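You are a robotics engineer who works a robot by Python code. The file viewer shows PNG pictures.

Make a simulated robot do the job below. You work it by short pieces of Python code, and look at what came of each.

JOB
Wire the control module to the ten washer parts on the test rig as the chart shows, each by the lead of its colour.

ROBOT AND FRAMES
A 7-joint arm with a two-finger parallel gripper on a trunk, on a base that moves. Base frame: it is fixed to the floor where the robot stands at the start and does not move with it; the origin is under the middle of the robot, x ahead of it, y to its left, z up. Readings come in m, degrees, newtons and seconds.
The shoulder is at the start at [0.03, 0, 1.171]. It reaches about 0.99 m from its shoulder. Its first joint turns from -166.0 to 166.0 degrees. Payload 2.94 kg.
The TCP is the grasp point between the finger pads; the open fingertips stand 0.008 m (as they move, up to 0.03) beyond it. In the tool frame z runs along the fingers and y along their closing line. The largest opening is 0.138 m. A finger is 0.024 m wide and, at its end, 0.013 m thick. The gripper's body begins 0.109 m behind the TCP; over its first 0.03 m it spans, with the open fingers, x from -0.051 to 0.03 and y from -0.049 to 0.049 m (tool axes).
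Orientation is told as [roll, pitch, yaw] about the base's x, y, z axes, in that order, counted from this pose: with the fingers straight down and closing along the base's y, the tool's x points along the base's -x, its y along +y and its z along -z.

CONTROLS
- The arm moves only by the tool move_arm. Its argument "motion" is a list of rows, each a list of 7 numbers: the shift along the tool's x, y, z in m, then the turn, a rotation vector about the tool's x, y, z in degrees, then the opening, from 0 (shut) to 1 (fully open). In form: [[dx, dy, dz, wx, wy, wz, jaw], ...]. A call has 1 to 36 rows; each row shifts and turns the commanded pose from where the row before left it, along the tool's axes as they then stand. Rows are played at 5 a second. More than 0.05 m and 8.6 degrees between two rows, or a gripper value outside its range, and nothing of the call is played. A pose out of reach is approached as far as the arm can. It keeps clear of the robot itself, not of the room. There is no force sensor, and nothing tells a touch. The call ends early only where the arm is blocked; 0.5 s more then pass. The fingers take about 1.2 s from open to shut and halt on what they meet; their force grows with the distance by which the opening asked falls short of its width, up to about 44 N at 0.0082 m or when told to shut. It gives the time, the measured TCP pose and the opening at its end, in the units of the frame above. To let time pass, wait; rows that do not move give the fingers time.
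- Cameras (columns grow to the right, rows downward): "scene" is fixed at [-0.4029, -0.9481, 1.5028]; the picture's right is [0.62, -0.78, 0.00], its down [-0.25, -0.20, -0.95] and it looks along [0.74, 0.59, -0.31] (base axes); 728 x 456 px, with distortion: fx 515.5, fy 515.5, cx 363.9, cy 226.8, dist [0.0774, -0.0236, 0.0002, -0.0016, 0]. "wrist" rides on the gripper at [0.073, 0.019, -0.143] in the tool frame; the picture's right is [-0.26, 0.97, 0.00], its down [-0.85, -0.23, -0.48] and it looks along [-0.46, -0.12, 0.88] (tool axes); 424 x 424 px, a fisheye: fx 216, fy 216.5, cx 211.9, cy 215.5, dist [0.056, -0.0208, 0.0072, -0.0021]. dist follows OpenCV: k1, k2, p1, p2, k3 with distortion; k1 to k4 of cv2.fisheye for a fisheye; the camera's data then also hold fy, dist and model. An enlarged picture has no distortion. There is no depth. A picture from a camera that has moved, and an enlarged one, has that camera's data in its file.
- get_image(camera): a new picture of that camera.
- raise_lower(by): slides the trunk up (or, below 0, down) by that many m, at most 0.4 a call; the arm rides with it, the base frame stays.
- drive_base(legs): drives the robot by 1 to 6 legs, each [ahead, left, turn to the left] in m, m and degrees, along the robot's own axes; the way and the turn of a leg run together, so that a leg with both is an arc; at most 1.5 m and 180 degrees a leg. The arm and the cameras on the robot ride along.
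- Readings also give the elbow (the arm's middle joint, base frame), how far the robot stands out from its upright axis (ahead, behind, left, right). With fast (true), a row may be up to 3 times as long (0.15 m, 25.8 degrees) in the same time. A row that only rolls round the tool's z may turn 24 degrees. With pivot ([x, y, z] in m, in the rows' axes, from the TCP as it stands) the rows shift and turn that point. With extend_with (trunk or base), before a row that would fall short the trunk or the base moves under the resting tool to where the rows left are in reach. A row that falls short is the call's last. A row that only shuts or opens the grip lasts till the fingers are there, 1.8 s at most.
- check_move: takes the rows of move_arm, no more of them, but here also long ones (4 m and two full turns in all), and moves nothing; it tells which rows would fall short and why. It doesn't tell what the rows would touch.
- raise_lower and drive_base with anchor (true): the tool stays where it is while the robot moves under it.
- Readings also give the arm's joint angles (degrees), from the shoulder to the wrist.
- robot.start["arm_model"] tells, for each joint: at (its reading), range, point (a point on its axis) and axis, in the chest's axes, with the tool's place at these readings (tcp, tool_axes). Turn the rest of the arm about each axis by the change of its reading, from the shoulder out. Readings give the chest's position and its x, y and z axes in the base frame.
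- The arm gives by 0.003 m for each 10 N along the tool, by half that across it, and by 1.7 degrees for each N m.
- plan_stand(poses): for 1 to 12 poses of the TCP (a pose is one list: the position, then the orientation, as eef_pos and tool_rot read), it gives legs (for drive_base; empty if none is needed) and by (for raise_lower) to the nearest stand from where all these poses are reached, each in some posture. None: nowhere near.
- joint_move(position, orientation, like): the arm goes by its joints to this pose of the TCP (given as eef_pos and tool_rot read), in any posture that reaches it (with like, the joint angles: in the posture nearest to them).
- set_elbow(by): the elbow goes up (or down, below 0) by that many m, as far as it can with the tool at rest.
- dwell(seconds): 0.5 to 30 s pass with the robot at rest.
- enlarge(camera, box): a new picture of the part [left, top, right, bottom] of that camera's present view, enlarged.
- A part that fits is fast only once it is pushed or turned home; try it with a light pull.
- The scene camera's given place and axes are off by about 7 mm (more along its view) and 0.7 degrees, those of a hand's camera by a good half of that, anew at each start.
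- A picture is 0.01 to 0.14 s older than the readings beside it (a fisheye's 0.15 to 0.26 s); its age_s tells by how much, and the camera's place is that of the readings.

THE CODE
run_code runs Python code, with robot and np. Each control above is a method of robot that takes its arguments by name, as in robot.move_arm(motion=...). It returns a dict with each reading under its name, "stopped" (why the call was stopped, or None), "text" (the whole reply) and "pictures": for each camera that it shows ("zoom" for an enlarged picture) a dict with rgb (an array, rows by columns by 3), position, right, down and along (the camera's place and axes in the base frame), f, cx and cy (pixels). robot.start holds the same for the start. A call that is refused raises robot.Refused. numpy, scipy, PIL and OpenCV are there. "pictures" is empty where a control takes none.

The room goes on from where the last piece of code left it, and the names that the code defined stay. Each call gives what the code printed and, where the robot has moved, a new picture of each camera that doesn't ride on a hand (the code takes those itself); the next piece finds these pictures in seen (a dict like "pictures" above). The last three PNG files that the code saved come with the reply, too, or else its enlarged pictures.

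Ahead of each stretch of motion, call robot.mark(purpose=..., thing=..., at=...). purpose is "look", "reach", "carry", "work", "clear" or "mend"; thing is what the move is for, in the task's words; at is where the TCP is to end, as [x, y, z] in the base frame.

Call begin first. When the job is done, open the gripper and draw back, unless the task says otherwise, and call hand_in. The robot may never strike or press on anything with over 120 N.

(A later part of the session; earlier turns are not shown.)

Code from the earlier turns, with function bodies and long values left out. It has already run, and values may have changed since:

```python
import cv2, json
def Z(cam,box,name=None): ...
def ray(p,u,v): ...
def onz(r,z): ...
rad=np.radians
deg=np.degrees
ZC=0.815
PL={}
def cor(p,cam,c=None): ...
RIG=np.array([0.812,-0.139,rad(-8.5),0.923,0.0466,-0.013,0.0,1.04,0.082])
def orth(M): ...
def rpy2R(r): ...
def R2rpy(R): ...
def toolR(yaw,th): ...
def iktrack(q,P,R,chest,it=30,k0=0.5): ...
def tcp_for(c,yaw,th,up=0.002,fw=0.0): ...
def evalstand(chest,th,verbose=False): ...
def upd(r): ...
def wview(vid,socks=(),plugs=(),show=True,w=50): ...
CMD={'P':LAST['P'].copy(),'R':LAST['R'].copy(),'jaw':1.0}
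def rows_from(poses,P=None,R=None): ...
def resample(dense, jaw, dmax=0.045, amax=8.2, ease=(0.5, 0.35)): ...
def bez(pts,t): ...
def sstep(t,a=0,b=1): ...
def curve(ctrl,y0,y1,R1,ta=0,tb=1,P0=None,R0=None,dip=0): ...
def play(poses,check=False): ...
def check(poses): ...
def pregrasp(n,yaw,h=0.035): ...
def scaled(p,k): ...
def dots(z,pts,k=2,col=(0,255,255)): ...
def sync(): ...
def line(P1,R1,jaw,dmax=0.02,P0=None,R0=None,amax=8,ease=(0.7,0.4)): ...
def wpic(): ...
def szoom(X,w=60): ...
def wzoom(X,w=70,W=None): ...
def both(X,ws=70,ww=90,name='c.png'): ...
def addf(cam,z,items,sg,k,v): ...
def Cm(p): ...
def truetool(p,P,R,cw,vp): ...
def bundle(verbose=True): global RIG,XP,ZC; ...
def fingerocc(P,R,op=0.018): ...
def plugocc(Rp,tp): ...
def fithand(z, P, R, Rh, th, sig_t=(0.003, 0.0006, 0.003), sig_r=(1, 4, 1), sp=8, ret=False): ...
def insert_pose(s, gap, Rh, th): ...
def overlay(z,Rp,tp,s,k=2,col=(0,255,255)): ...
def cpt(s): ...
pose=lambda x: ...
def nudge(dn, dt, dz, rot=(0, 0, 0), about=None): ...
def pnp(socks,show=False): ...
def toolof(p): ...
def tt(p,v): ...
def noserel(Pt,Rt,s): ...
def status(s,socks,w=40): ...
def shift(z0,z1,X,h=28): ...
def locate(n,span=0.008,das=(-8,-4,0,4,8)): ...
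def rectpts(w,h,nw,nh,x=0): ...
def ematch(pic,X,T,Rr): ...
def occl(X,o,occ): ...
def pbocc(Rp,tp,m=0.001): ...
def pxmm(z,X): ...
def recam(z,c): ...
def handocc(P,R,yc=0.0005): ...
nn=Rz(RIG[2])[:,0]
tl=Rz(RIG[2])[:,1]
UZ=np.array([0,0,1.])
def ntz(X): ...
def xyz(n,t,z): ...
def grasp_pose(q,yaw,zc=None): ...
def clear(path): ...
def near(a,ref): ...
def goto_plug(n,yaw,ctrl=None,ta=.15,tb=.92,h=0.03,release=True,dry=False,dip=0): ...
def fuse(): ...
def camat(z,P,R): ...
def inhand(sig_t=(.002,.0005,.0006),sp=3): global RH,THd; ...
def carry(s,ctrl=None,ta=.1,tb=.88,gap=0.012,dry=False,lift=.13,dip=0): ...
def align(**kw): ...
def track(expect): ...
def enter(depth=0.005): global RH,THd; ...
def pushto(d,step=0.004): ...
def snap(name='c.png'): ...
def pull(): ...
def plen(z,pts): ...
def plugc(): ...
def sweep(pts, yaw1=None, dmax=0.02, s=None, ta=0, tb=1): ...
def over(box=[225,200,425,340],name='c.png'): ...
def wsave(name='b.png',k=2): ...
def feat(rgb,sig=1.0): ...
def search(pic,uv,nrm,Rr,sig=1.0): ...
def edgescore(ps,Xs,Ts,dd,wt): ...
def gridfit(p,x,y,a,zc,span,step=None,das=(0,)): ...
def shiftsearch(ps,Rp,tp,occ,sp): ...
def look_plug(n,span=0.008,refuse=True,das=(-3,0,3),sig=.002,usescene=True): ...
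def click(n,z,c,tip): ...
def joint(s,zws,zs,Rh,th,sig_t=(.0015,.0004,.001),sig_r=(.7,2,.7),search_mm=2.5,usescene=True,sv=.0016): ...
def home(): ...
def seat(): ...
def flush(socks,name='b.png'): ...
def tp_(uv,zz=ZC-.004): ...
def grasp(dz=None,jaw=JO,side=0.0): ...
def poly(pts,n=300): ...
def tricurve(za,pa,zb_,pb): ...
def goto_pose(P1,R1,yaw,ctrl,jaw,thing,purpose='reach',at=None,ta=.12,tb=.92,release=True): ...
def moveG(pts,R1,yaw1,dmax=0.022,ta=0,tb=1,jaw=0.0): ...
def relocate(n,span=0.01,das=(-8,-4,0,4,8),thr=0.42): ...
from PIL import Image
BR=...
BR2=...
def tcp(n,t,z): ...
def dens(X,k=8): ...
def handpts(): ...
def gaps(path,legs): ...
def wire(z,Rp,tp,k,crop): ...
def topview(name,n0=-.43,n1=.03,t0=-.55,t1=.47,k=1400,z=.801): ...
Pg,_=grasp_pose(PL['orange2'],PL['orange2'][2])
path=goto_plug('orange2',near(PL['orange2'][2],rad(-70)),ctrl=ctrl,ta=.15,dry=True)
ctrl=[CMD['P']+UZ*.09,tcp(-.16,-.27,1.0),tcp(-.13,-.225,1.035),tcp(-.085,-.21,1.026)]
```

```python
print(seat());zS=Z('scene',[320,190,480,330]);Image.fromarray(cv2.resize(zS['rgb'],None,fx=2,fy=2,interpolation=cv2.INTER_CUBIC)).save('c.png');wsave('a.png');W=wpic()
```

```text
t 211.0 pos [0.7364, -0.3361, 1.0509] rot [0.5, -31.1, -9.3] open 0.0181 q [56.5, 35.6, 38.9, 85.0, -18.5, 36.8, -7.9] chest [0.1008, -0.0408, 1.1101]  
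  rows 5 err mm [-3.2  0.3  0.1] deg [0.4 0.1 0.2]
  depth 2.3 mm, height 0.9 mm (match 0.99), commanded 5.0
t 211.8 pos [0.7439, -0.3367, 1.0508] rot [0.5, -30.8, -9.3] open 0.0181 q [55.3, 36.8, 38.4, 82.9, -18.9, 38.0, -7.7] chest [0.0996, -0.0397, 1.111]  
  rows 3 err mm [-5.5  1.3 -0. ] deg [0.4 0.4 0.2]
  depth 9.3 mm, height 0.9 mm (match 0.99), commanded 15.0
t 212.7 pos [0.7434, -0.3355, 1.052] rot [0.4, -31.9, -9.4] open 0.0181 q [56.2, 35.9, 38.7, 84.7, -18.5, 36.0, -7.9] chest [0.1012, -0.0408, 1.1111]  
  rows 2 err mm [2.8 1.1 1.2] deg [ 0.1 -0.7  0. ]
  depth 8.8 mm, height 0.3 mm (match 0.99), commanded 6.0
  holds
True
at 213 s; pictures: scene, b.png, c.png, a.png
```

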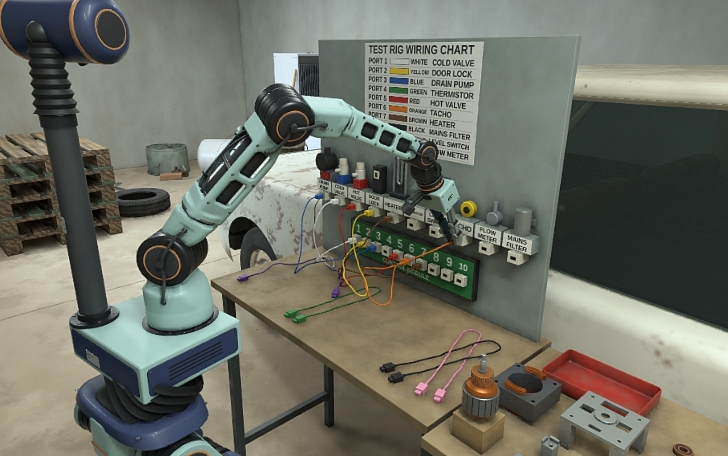

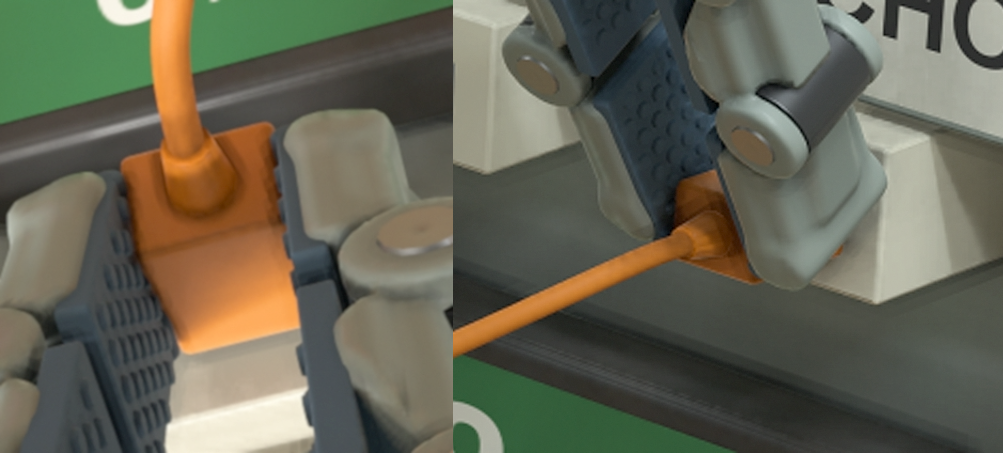

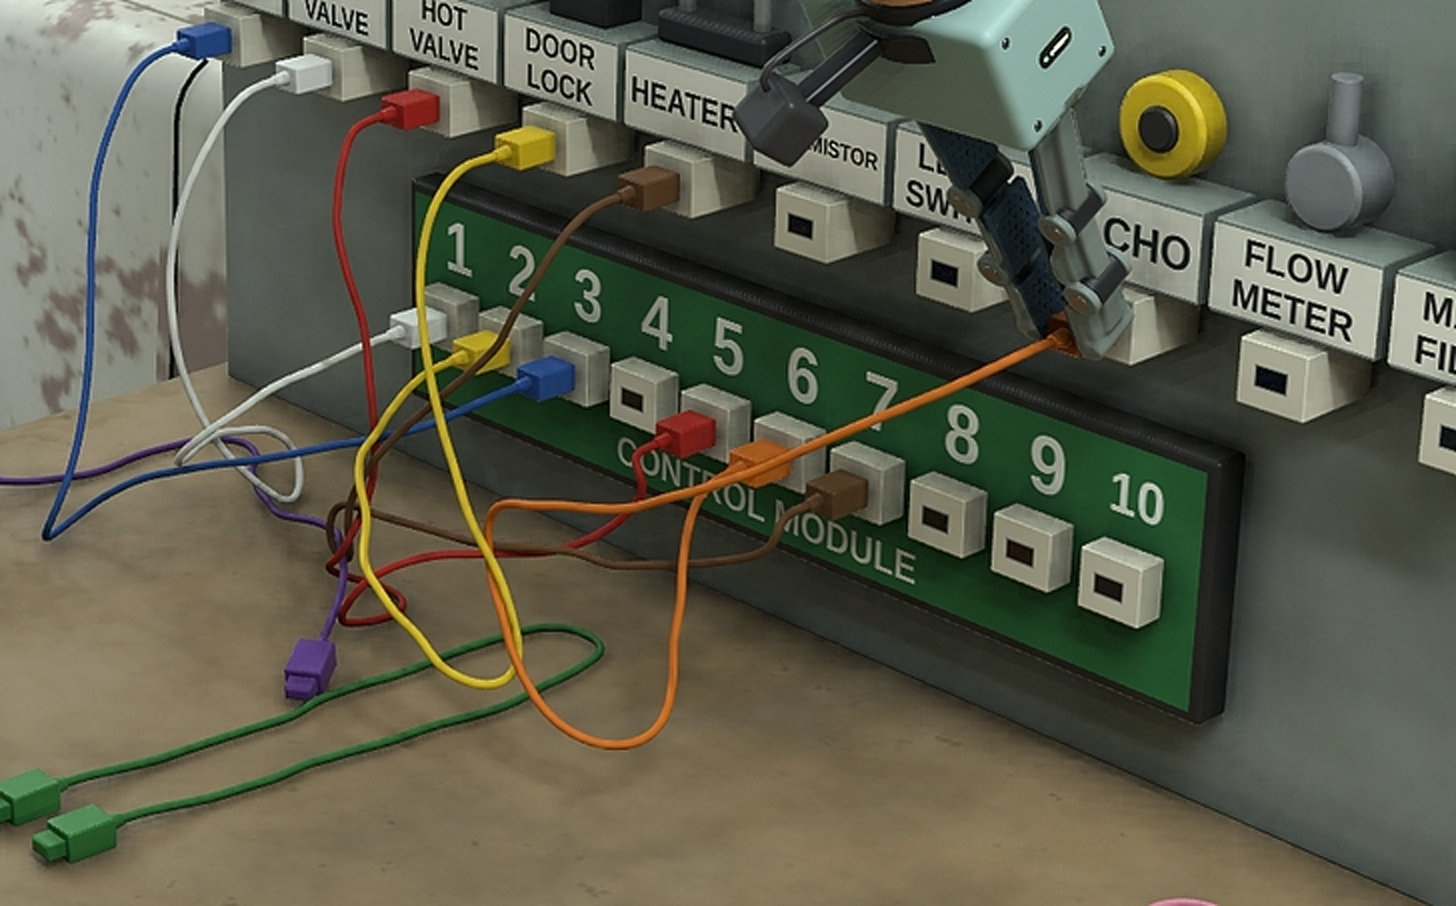

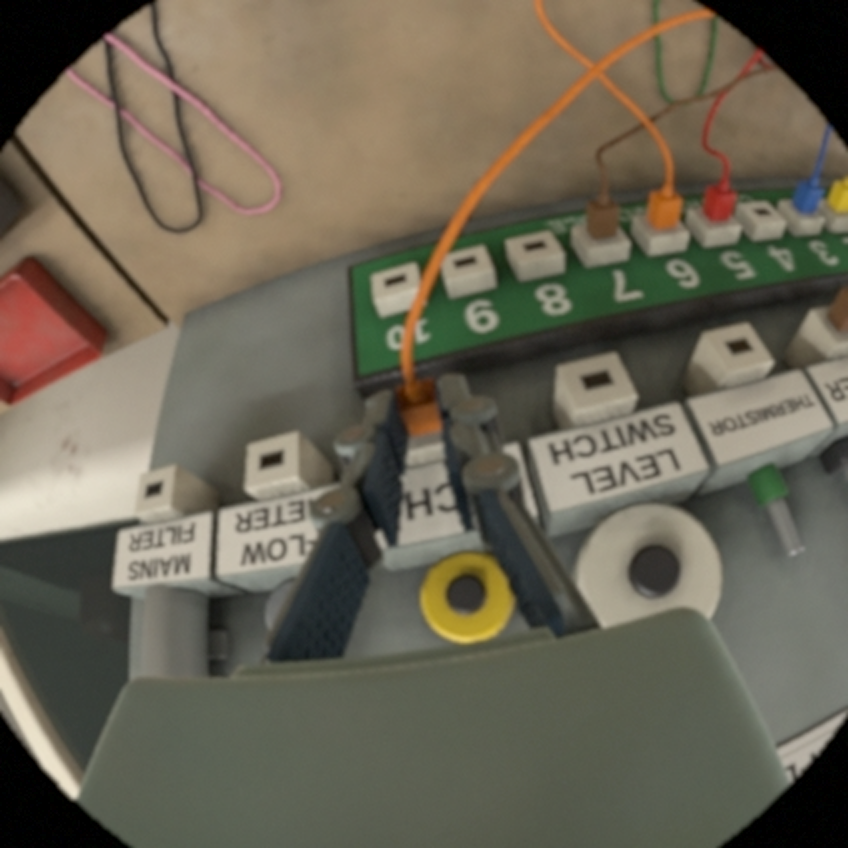

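```python
zSc=cor(zS,'scene')
OR=tricurve(zSc,np.array([(1050,342),(1020,356),(980,376),(930,400),(870,427),(800,457),(720,484),(620,508),(540,506),(500,503)])/2,W,np.array([(411,378),(408,345),(420,295),(448,240),(490,180),(540,125),(597,70),(650,33),(715,14)])/2)
for n in('pink1','pink2','black1','black2'): relocate(n);print(np.round(ntz(np.r_[PL[n][:2],ZC]),3),deg(PL[n][2]))
print(robot.start['arm_model'] if False else [j['range'] for j in robot.start['arm_model']['joints']] if isinstance(robot.start['arm_model'],dict) and 'joints' in robot.start['arm_model'] else str(robot.start['arm_model'])[:1500])
```

```text
[525. 171.] [ 0.7379 -0.3355  1.0238] [-0.044 -0.21   1.024] 0.8
[510. 178.] [ 0.7242 -0.3302  1.0211] [-0.058 -0.207  1.021] 0.1
[490. 188.] [ 0.7109 -0.3199  1.0139] [-0.073 -0.199  1.014] 0.1
[465. 200.] [ 0.7    -0.3038  1.0028] [-0.086 -0.184  1.003] 0.1
[435. 214.] [ 0.6912 -0.2817  0.9882] [-0.098 -0.164  0.988] 0.1
[400. 228.] [ 0.6844 -0.2528  0.9695] [-0.11  -0.137  0.969] 0.0
[360. 242.] [ 0.6764 -0.2191  0.9509] [-0.123 -0.105  0.951] 0.1
[310. 254.] [ 0.6686 -0.1733  0.93  ] [-0.138 -0.061  0.93 ] 0.1
[270. 253.] [ 0.6667 -0.1319  0.9201] [-0.147 -0.02   0.92 ] 0.2
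[250. 252.] [ 0.6669 -0.1162  0.9133] [-0.149 -0.005  0.913] 6.4
pink1 moved mm [-0.3 -0. ] deg 0.4 score 0.66
[-0.33  -0.379  0.806] -174.6757972856868
pink2 moved mm [-0.2 -0.1] deg 0.5 score 0.67
[-0.316 -0.419  0.806] -170.91487536026835
black1 moved mm [-0.2 -0.1] deg 0.1 score 0.67
[-0.328 -0.276  0.806] 153.50574635225482
black2 moved mm [-0.  -0.1] deg 0.0 score 0.67
[-0.341 -0.316  0.806] 154.6033896480963
{'at': [-9.82, -5.15, -23.18, 83.18, -2.08, 103.51, -13.6], 'range': [[-164.0, 164.0], [-84.0, 118.0], [-147.0, 147.0], [2.0, 147.0], [-164.0, 164.0], [-115.0, 115.0], [-172.0, 172.0]], 'point': [[0.03, 0.0, -0.14], [0.03, 0.0, 0.0], [0.0205, -0.0017, 0.1076], [0.0313, -0.0134, 0.3614], [0.131, -0.039, 0.4173], [0.3576, -0.0942, 0.4649], [0.3552, -0.0936, 0.3949]], 'axis': [[0.0, 0.0, -1.0], [-0.1706, 0.9853, 0.0], [-0.0885, -0.0153, 0.996], [0.2295, 0.9727, 0.0353], [0.9519, -0.2318, 0.2001], [0.2367, 0.9716, -0.0002], [-0.0333, 0.0079, -0.9994]], 'slides': [False, False, False, False, False, False, False], 'tcp': [0.3485, -0.092, 0.1931], 'tool_axes': [[-0.9994, 0.0014, 0.0333], [0.0017, 1.0, 0.0078], [-0.0333, 0.0079, -0.9994]]}
at 213 s; pictures: b.png
```

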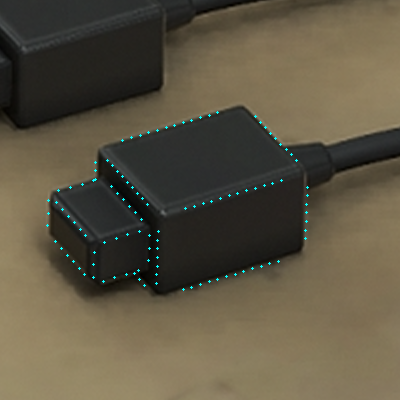

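```python
Pg,_=grasp_pose(PL['pink1'],PL['pink1'][2])
ctrl=[tcp(-.10,-.22,1.09),tcp(-.26,-.33,1.06),Pg+UZ*.12]
path=goto_plug('pink1',near(PL['pink1'][2],rad(-175)),ctrl=ctrl,ta=.12,dry=True)
zR=Z('scene',[420,330,580,456]);Image.fromarray(cv2.resize(zR['rgb'],None,fx=2,fy=2,interpolation=cv2.INTER_CUBIC)).save('c.png');wsave('a.png')
```

```text
27 rows
max n, min z {'wrist': (np.float64(-0.107), np.float64(1.033)), 'body': (np.float64(-0.042), np.float64(0.926)), 'cam': (np.float64(-0.126), np.float64(0.923)), 'tip': (np.float64(-0.005), np.float64(0.821))}
check: every row is in reach
at 213 s; pictures: scene, c.png, a.png
```

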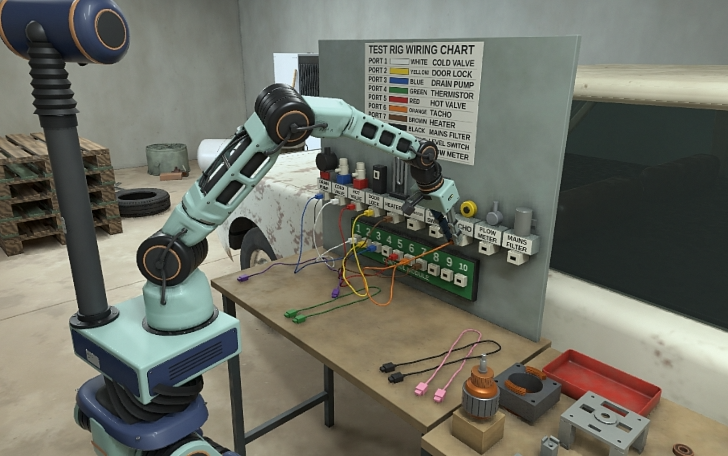

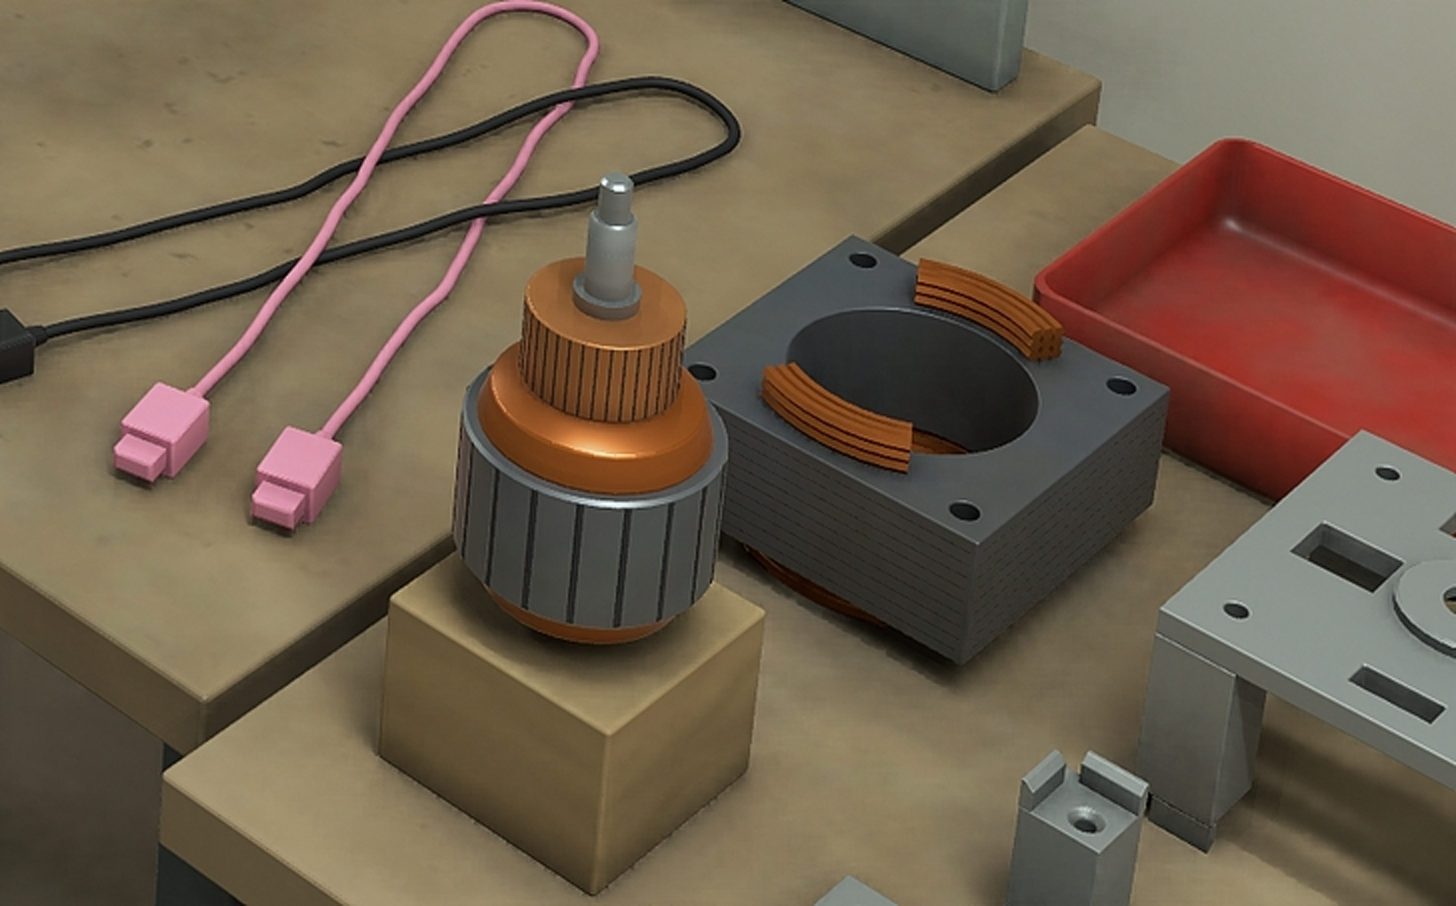

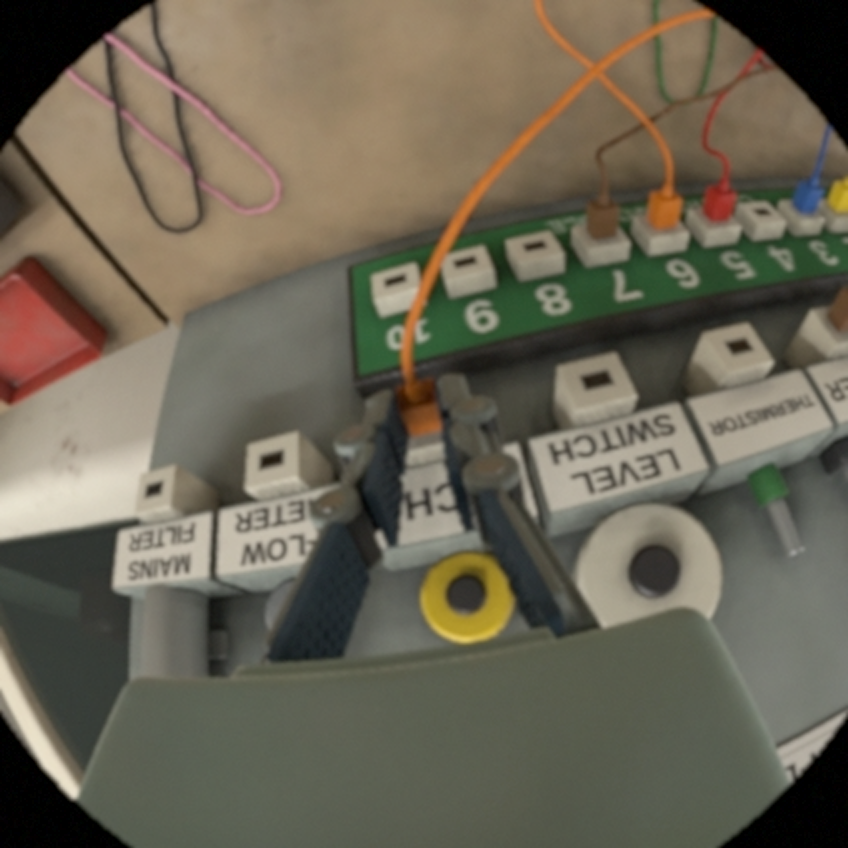

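```python
zRc=cor(zR,'scene')
for z in(.78,.80):
    C=(onz(ray(zRc,190,376),z)+onz(ray(zRc,374,382),z))/2;print(z,np.round(ntz(C),3))
goto_plug('pink1',near(PL['pink1'][2],rad(-175)),ctrl=ctrl,ta=.12)
look_plug('pink1');flush(['U4','P6','P7','U8'],'b.png')
```

```text
0.78 [-0.329 -0.526  0.78 ]
0.8 [-0.35  -0.539  0.8  ]
27 rows
max n, min z {'wrist': (np.float64(-0.107), np.float64(1.033)), 'body': (np.float64(-0.042), np.float64(0.926)), 'cam': (np.float64(-0.126), np.float64(0.923)), 'tip': (np.float64(-0.005), np.float64(0.821))}
check: every row is in reach
t 214.0 pos [0.7294, -0.3325, 1.0693] rot [0.4, -31.1, -9.3] open 0.0309 q [57.8, 33.3, 39.8, 85.6, -16.9, 38.3, -8.7] chest [0.1007, -0.0407, 1.1111]  
  rows 3 err mm [ 0.1  2.3 -0.3] deg [0.3 0.1 0.1]
t 219.2 pos [0.454, -0.4526, 0.8616] rot [-0.3, -31.9, -174.4] open 0.0309 q [38.3, 56.3, -4.1, 72.2, -19.7, 75.5, 142.3] chest [0.1019, -0.0392, 1.1112]  
  rows 24 err mm [ 1.5  0.8 -1. ] deg [ 0.3 -0.1  0.1]
fuse: cmd [-0.8 -0.3  1. ] read [0.7 0.5 0. ] pic [ 0.1 -0.1 -1.1]
pink1 wrist - scene mm [-0.3  1. ] deg -0.2 score 0.64
  free-height fit: offset mm [-0.2  1.  -0.2] yaw -174.8
U4 yellow n offset mm [-0.42 -0.01 -0.36]
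P6 orange n offset mm [0.02 0.   0.04]
P7 brown n offset mm [-0.39 -0.   -0.12]
U8 orange n offset mm [-0.53 -0.01 -0.33]
at 219 s; pictures: scene, c.png, b.png
```

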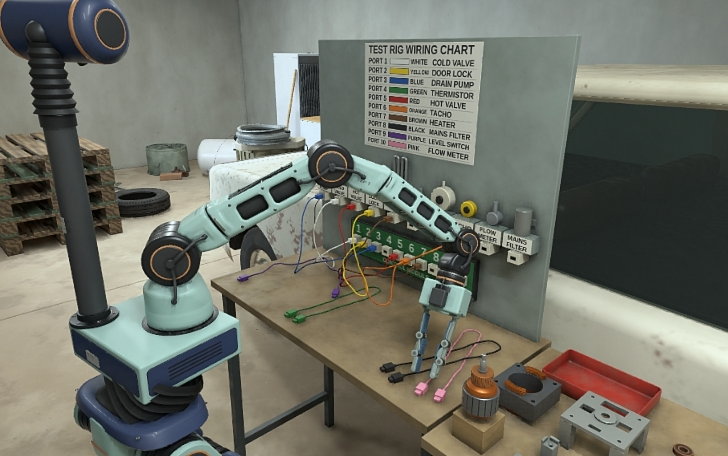

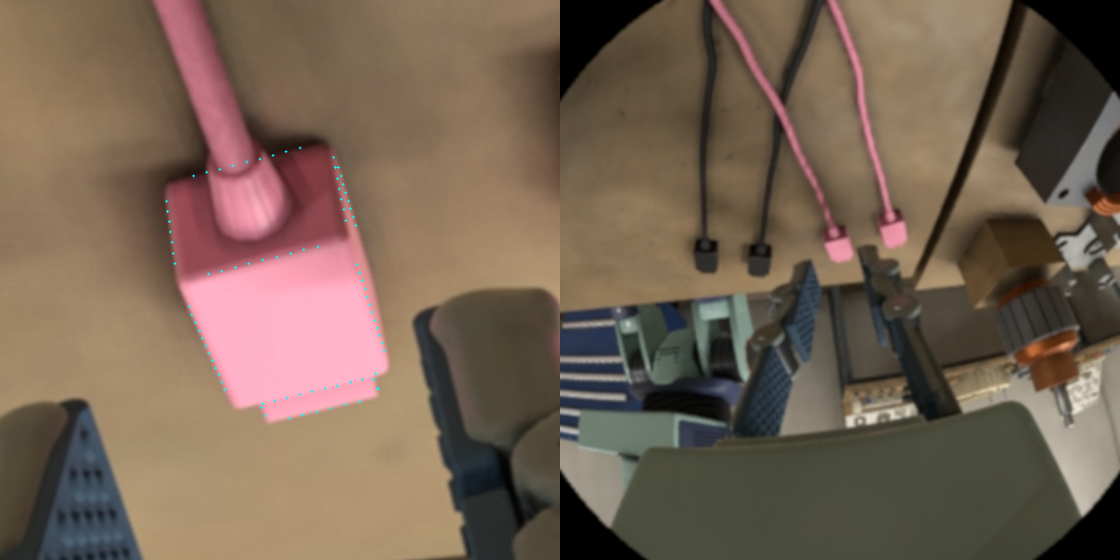

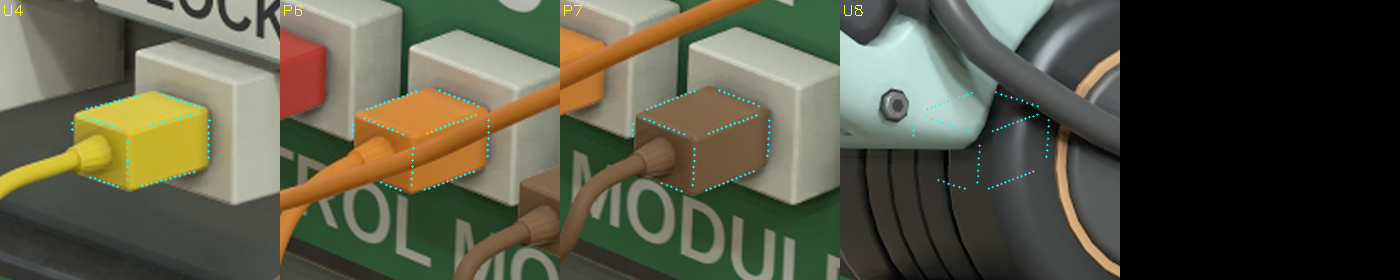

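```python
grasp()
ctrl=[CMD['P']+UZ*.15,tcp(-.25,-.36,.98),tcp(-.13,-.30,.93),tcp(-.065,-.24,.91),tcp(-.055,-.218,.905)]
path=carry('P10',ctrl=ctrl,ta=.06,tb=.62,dry=True);gaps(path,{'orange':OR})
```

```text
grasp dz -0.1
t 220.7 pos [0.4461, -0.4547, 0.8318] rot [-0.4, -32.0, -174.8] open 0.0178 q [38.6, 58.6, -4.7, 72.9, -19.4, 72.5, 142.9] chest [0.102, -0.0393, 1.1112]  
  rows 4 err mm [ 1.2  0.5 -0.7] deg [ 0.3  0.  -0.2]
in hand [ 17.    0.2 -27.2] [-0.2 -0.2  0. ]
27 rows -175 -> -9
max n, min z {'wrist': (np.float64(-0.112), np.float64(1.016)), 'body': (np.float64(-0.052), np.float64(0.909)), 'cam': (np.float64(-0.131), np.float64(0.906)), 'tip': (np.float64(-0.014), np.float64(0.804))}
check: every row is in reach
[-0.33  -0.379  0.819] {'orange': 169}
[-0.328 -0.379  0.848] {'orange': 158}
[-0.324 -0.38   0.867] {'orange': 138}
[-0.319 -0.38   0.883] {'orange': 122}
[-0.313 -0.38   0.896] {'orange': 113}
[-0.306 -0.379  0.907] {'orange': 106}
[-0.297 -0.378  0.916] {'orange': 100}
[-0.287 -0.375  0.924] {'orange': 101}
[-0.276 -0.372  0.93 ] {'orange': 106}
[-0.265 -0.368  0.934] {'orange': 111}
[-0.252 -0.363  0.938] {'orange': 117}
[-0.24  -0.358  0.94 ] {'orange': 124}
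[-0.226 -0.352  0.941] {'orange': 133}
[-0.213 -0.345  0.941] {'orange': 135}
[-0.199 -0.337  0.94 ] {'orange': 134}
[-0.186 -0.329  0.939] {'orange': 129}
[-0.173 -0.321  0.937] {'orange': 121}
[-0.16  -0.312  0.935] {'orange': 111}
[-0.148 -0.303  0.933] {'orange': 102}
[-0.136 -0.294  0.931] {'orange': 92}
[-0.126 -0.285  0.928] {'orange': 83}
[-0.115 -0.276  0.925] {'orange': 75}
[-0.103 -0.265  0.922] {'orange': 64}
[-0.081 -0.247  0.915] {'orange': 40}
[-0.058 -0.23   0.908] {'orange': 14}
[-0.042 -0.219  0.905] {'orange': 13}
[-0.032 -0.216  0.904] {'orange': 9}
at 221 s; pictures: scene, b.png
```

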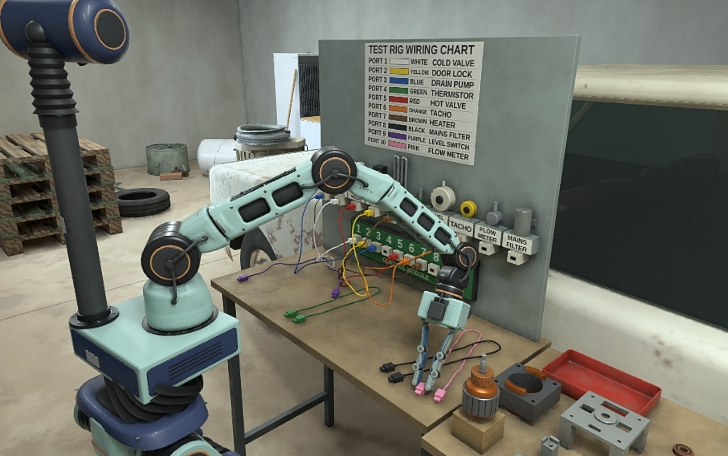

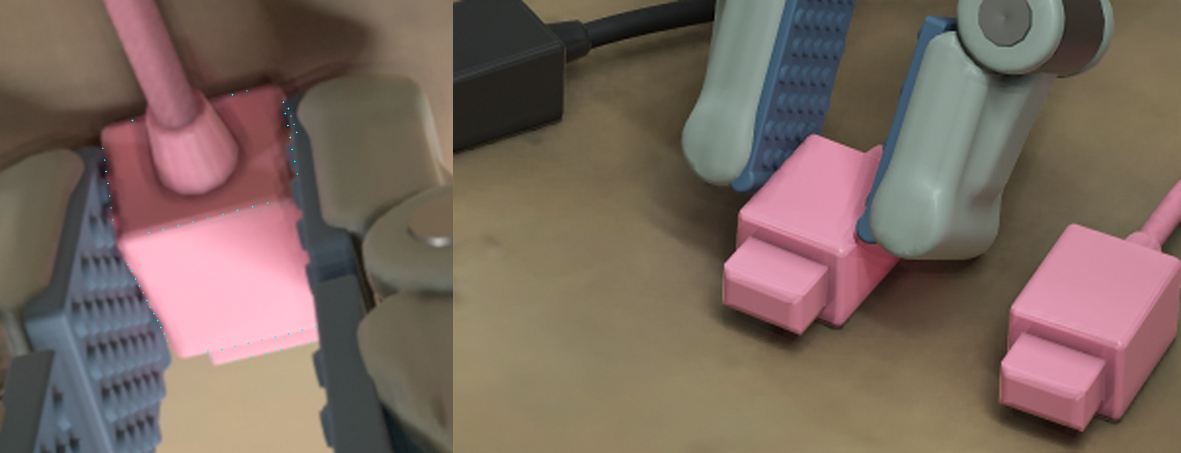

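```python
J=carry('P10',ctrl=ctrl,ta=.06,tb=.7);over([360,200,540,410],'a.png')
```

```text
26 rows -175 -> -9
max n, min z {'wrist': (np.float64(-0.112), np.float64(1.016)), 'body': (np.float64(-0.052), np.float64(0.909)), 'cam': (np.float64(-0.131), np.float64(0.906)), 'tip': (np.float64(-0.014), np.float64(0.804))}
check: every row is in reach
t 226.5 pos [0.7324, -0.34, 0.9312] rot [0.3, -31.9, -9.7] open 0.0185 q [62.6, 48.3, 46.5, 92.9, -47.9, 25.3, 12.7] chest [0.102, -0.0392, 1.1111]  
  rows 26 err mm [ 1.3  0.8 -0.3] deg [ 0.  -0.1 -0.2]
  scene shift mm [0. 0.]
P10 nose mm [-12.92   0.95   0.98] ang [ 0.4 -0.7 -0.2] | v [-1.2  0.3 -3.3] [-0.01  0.06  0.09] | hand [-0.   0.1 -0.3] [ 0.3 -0.6 -0. ] n [('s', 19), ('s', 74), ('p', 37), ('q', 15)]
  true-cmd [-1.   0.9  1. ] in hand [ 17.    0.2 -27.5]
at 227 s; pictures: scene, c.png, a.png
```

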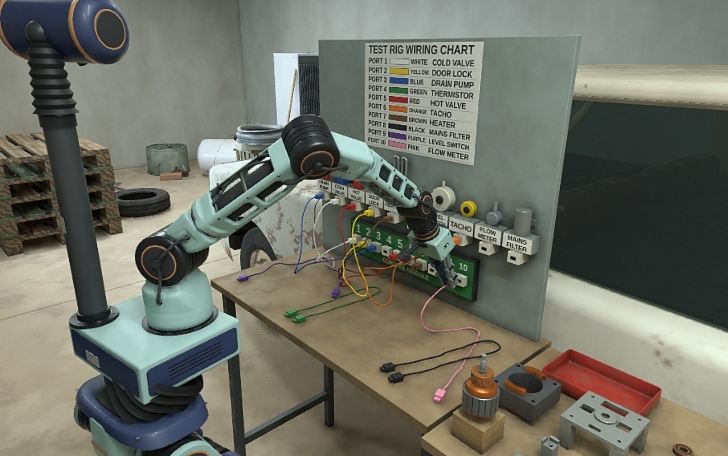

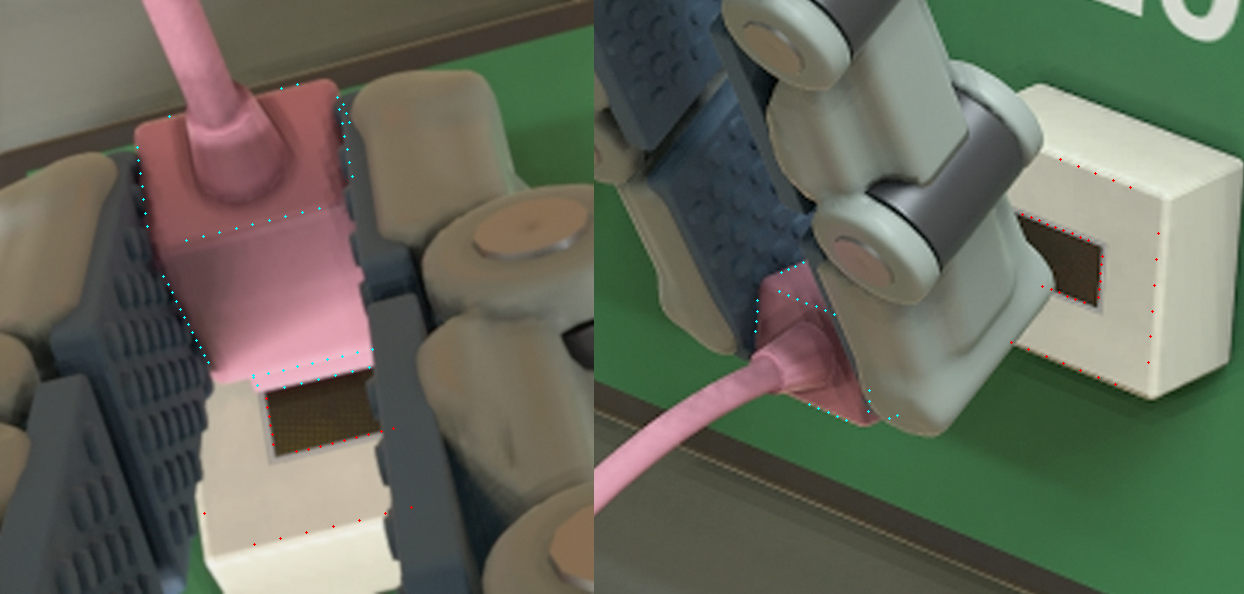

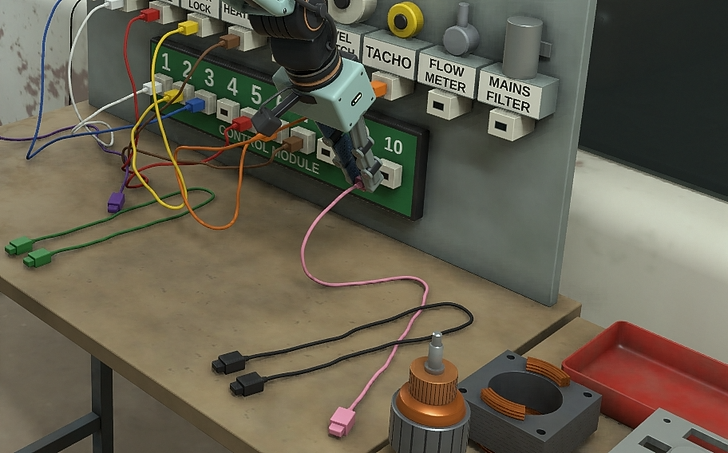

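```python
print(seat());relocate('pink2',0.015,(-12,-8,-4,0,4,8,12));topview('c.png');wsave('a.png')
```

```text
t 227.9 pos [0.7476, -0.3423, 0.9315] rot [-0.2, -31.2, -8.8] open 0.0185 q [60.6, 50.5, 46.5, 88.6, -47.6, 28.0, 11.1] chest [0.1014, -0.039, 1.1111]  
  rows 5 err mm [-1.2  2.3  0.7] deg [-0.1  0.2  0.2]
  depth 2.4 mm, height 0.9 mm (match 0.99), commanded 5.0
t 228.7 pos [0.753, -0.3444, 0.9322] rot [-0.2, -30.8, -8.9] open 0.018 q [60.1, 52.0, 47.2, 86.4, -48.4, 29.8, 11.2] chest [0.1008, -0.0393, 1.1109]  
  rows 3 err mm [-5.7  1.8  1.4] deg [0.  0.6 0.1]
  depth 10.1 mm, height 1.0 mm (match 0.99), commanded 15.0
t 229.9 pos [0.7526, -0.3443, 0.9317] rot [-0.2, -31.8, -8.8] open 0.018 q [60.6, 51.2, 46.8, 88.0, -48.8, 27.8, 11.8] chest [0.1017, -0.04, 1.1113]  
  rows 2 err mm [2.8 0.5 0.9] deg [-0.2 -0.4  0.2]
  depth 9.6 mm, height 0.2 mm (match 0.99), commanded 6.0
  holds
True
pink2 moved mm [-0. -0.] deg -0.1 score 0.66
at 230 s; pictures: scene, b.png, c.png, a.png
```

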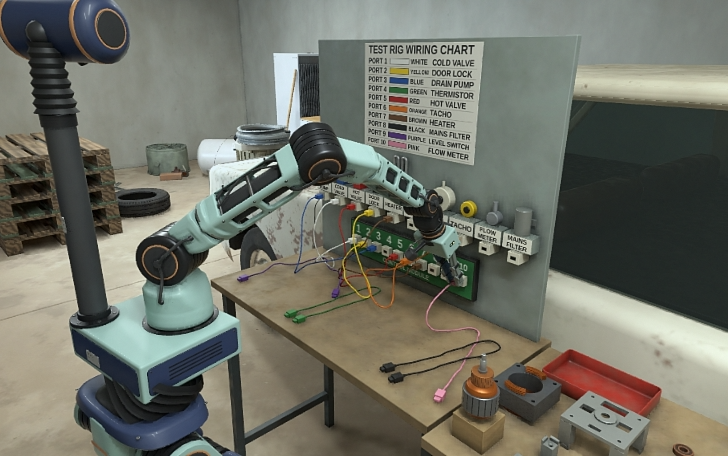

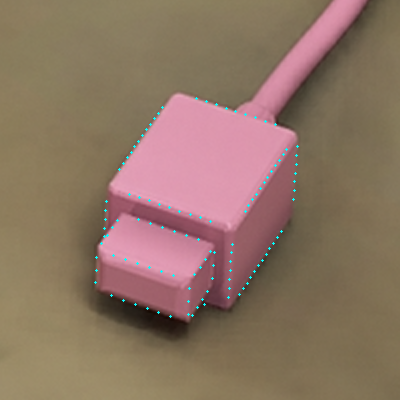

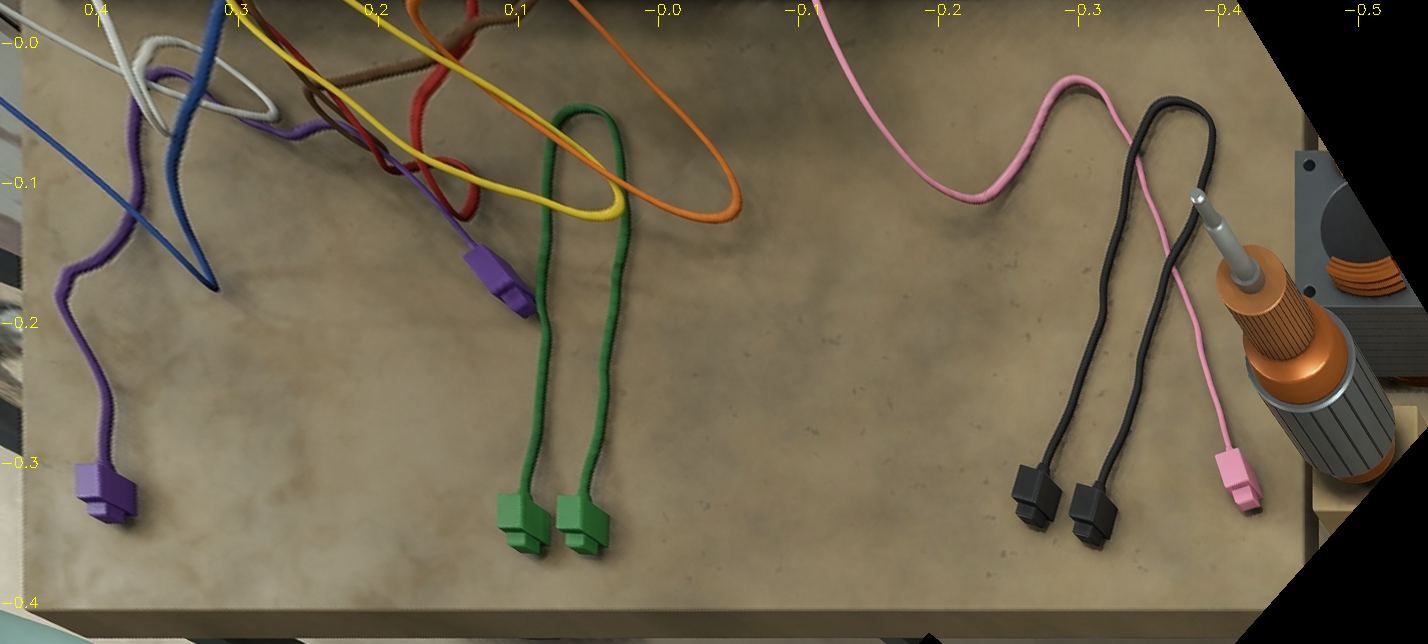

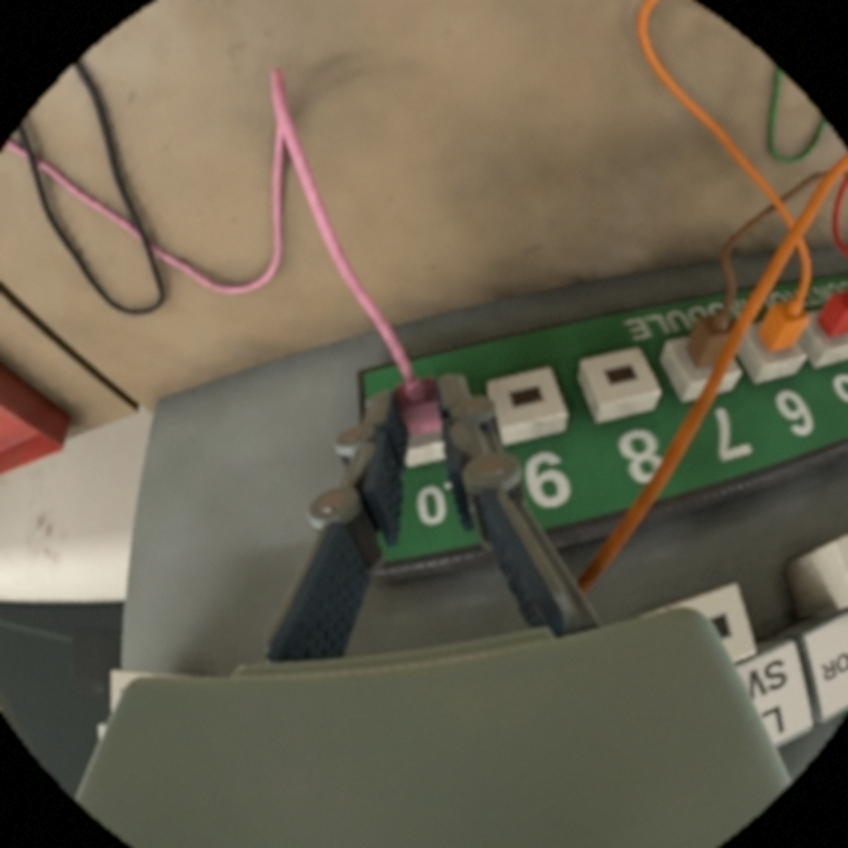

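```python
Pg,_=grasp_pose(PL['pink2'],PL['pink2'][2])
ctrl=[tcp(-.09,-.25,.96),tcp(-.24,-.33,.99),Pg+UZ*.13+tl*.01]
path=goto_plug('pink2',near(PL['pink2'][2],rad(-175)),ctrl=ctrl,ta=.15,dry=True)
ROT=[xyz(-.34,-.533,z) for z in(.80,.97)];gaps(path,{'orange':OR,'rotor':ROT})
```

```text
27 rows
max n, min z {'wrist': (np.float64(-0.097), np.float64(1.033)), 'body': (np.float64(-0.032), np.float64(0.926)), 'cam': (np.float64(-0.115), np.float64(0.923)), 'tip': (np.float64(0.005), np.float64(0.821))}
check: every row is in reach
[-0.014 -0.217  0.903] {'orange': 2, 'rotor': 344}
[-0.018 -0.217  0.91 ] {'orange': 5, 'rotor': 343}
[-0.025 -0.217  0.922] {'orange': 7, 'rotor': 343}
[-0.045 -0.227  0.932] {'orange': 9, 'rotor': 328}
[-0.073 -0.242  0.942] {'orange': 23, 'rotor': 306}
[-0.088 -0.252  0.947] {'orange': 35, 'rotor': 301}
[-0.103 -0.263  0.95 ] {'orange': 48, 'rotor': 297}
[-0.118 -0.274  0.953] {'orange': 62, 'rotor': 295}
[-0.134 -0.286  0.956] {'orange': 77, 'rotor': 287}
[-0.15  -0.297  0.957] {'orange': 93, 'rotor': 275}
[-0.166 -0.308  0.958] {'orange': 109, 'rotor': 260}
[-0.182 -0.319  0.958] {'orange': 120, 'rotor': 241}
[-0.197 -0.33   0.957] {'orange': 131, 'rotor': 224}
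[-0.212 -0.341  0.955] {'orange': 136, 'rotor': 207}
[-0.226 -0.351  0.952] {'orange': 133, 'rotor': 193}
[-0.24  -0.361  0.948] {'orange': 124, 'rotor': 180}
[-0.252 -0.37   0.943] {'orange': 117, 'rotor': 164}
[-0.264 -0.378  0.937] {'orange': 112, 'rotor': 150}
[-0.274 -0.386  0.93 ] {'orange': 106, 'rotor': 138}
[-0.283 -0.392  0.922] {'orange': 103, 'rotor': 128}
[-0.291 -0.398  0.913] {'orange': 108, 'rotor': 121}
[-0.298 -0.403  0.903] {'orange': 117, 'rotor': 116}
[-0.303 -0.407  0.892] {'orange': 126, 'rotor': 111}
[-0.307 -0.41   0.88 ] {'orange': 142, 'rotor': 105}
[-0.309 -0.412  0.867] {'orange': 164, 'rotor': 102}
[-0.31  -0.416  0.847] {'orange': 174, 'rotor': 98}
[-0.309 -0.417  0.835] {'orange': 178, 'rotor': 97}
at 230 s; pictures: scene
```

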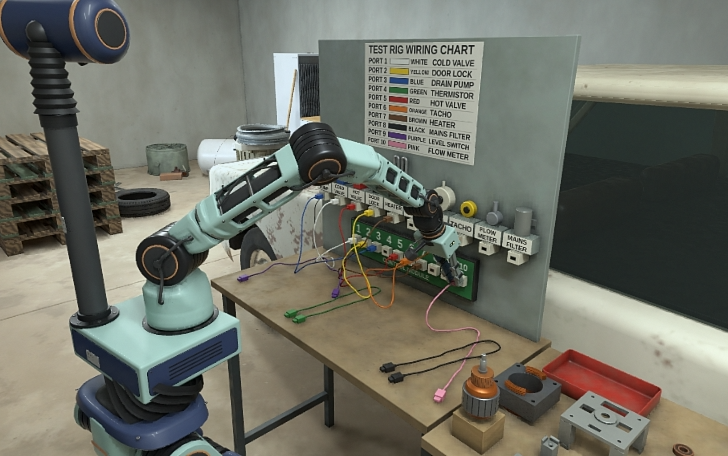

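```python
goto_plug('pink2',near(PL['pink2'][2],rad(-175)),ctrl=ctrl,ta=.15)
look_plug('pink2')
```

```text
27 rows
max n, min z {'wrist': (np.float64(-0.097), np.float64(1.033)), 'body': (np.float64(-0.032), np.float64(0.926)), 'cam': (np.float64(-0.115), np.float64(0.923)), 'tip': (np.float64(0.005), np.float64(0.821))}
check: every row is in reach
t 231.2 pos [0.738, -0.3419, 0.9494] rot [0.3, -31.4, -9.5] open 0.0308 q [62.9, 48.3, 48.5, 90.5, -46.9, 28.7, 11.3] chest [0.1009, -0.0389, 1.1113]  
  rows 3 err mm [-0.5  1.  -0.1] deg [ 0.3 -0.1 -0.2]
t 236.5 pos [0.4586, -0.4927, 0.8616] rot [-0.1, -31.9, -170.9] open 0.0308 q [43.0, 60.0, 0.9, 64.4, -25.8, 78.3, 139.0] chest [0.1007, -0.039, 1.1117]  
  rows 24 err mm [-0.2  1.4 -1. ] deg [ 0.1 -0.1  0.1]
fuse: cmd [ 0.5 -0.7  0.7] read [ 0.4  0.7 -0.3] pic [-0.9  0.1 -0.3]
pink2 wrist - scene mm [-0.5  1.8] deg -0.2 score 0.66
  free-height fit: offset mm [ 0.5  1.6 -0.9] yaw -171.2
at 236 s; pictures: scene, c.png
```

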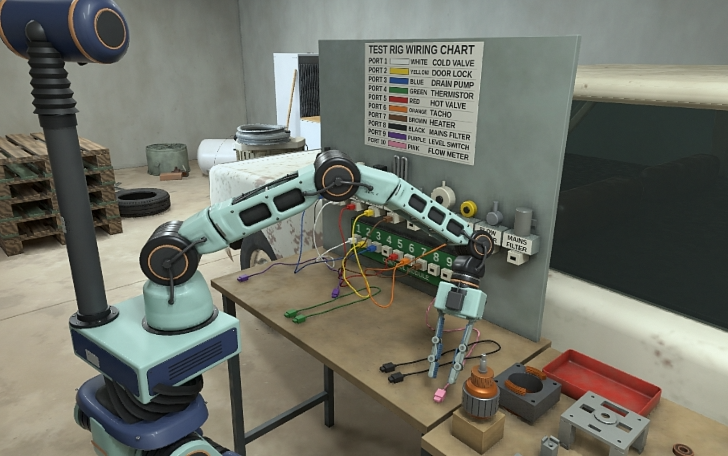

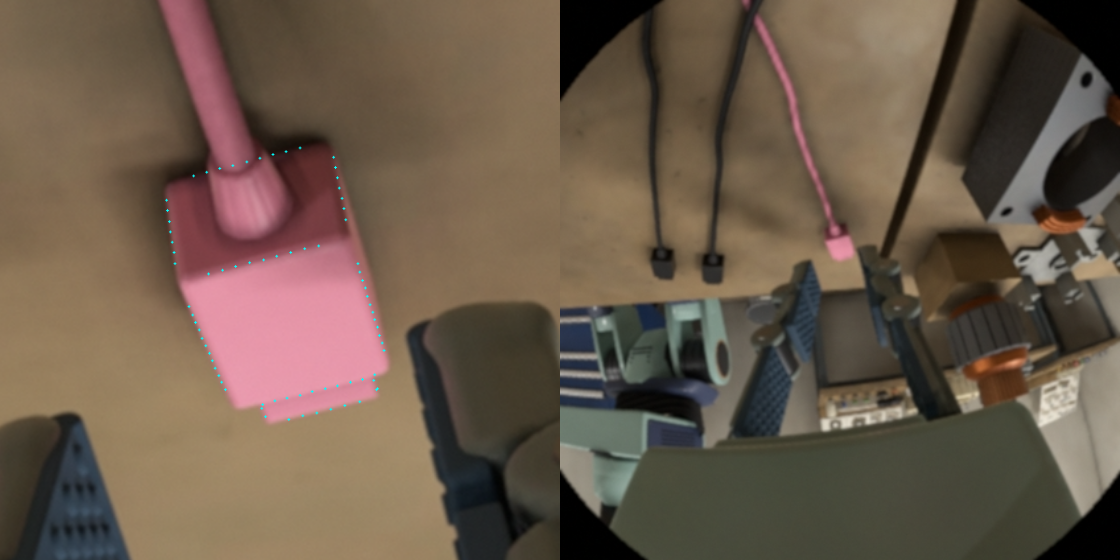

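```python
grasp()
c0=plugc()
sweep([c0+UZ*.12,xyz(-.30,-.44,1.05),xyz(-.23,-.42,1.08)],yaw1=rad(-85),dmax=0.028,s='U9',ta=.15,tb=1.0)
over([360,200,540,410],'c.png');wsave('a.png')
```

```text
grasp dz -0.5
t 238.1 pos [0.4518, -0.498, 0.8319] rot [-0.1, -31.9, -170.8] open 0.0179 q [43.3, 62.6, 0.2, 64.4, -25.7, 75.4, 139.3] chest [0.1008, -0.0389, 1.1116]  
  rows 4 err mm [ 0.7 -1.  -0.2] deg [ 0.1 -0.1  0.3]
in hand [ 17.4   0.2 -26.9] [-0.2 -0.2  0.3]
14 rows
max n, min z {'wrist': (np.float64(-0.103), np.float64(1.016)), 'body': (np.float64(-0.17), np.float64(0.909)), 'cam': (np.float64(-0.121), np.float64(0.906)), 'tip': (np.float64(-0.207), np.float64(0.804))}
check: every row is in reach
t 241.4 pos [0.5201, -0.4954, 1.1068] rot [0.1, -32.1, -84.8] open 0.0179 q [52.2, 19.7, 15.7, 93.2, -37.4, 50.3, 66.4] chest [0.1007, -0.0403, 1.1112]  
  rows 14 err mm [ 1.9  0.2 -0.1] deg [-0.1 -0.1  0.3]
at 241 s; pictures: scene, b.png, c.png, a.png
```

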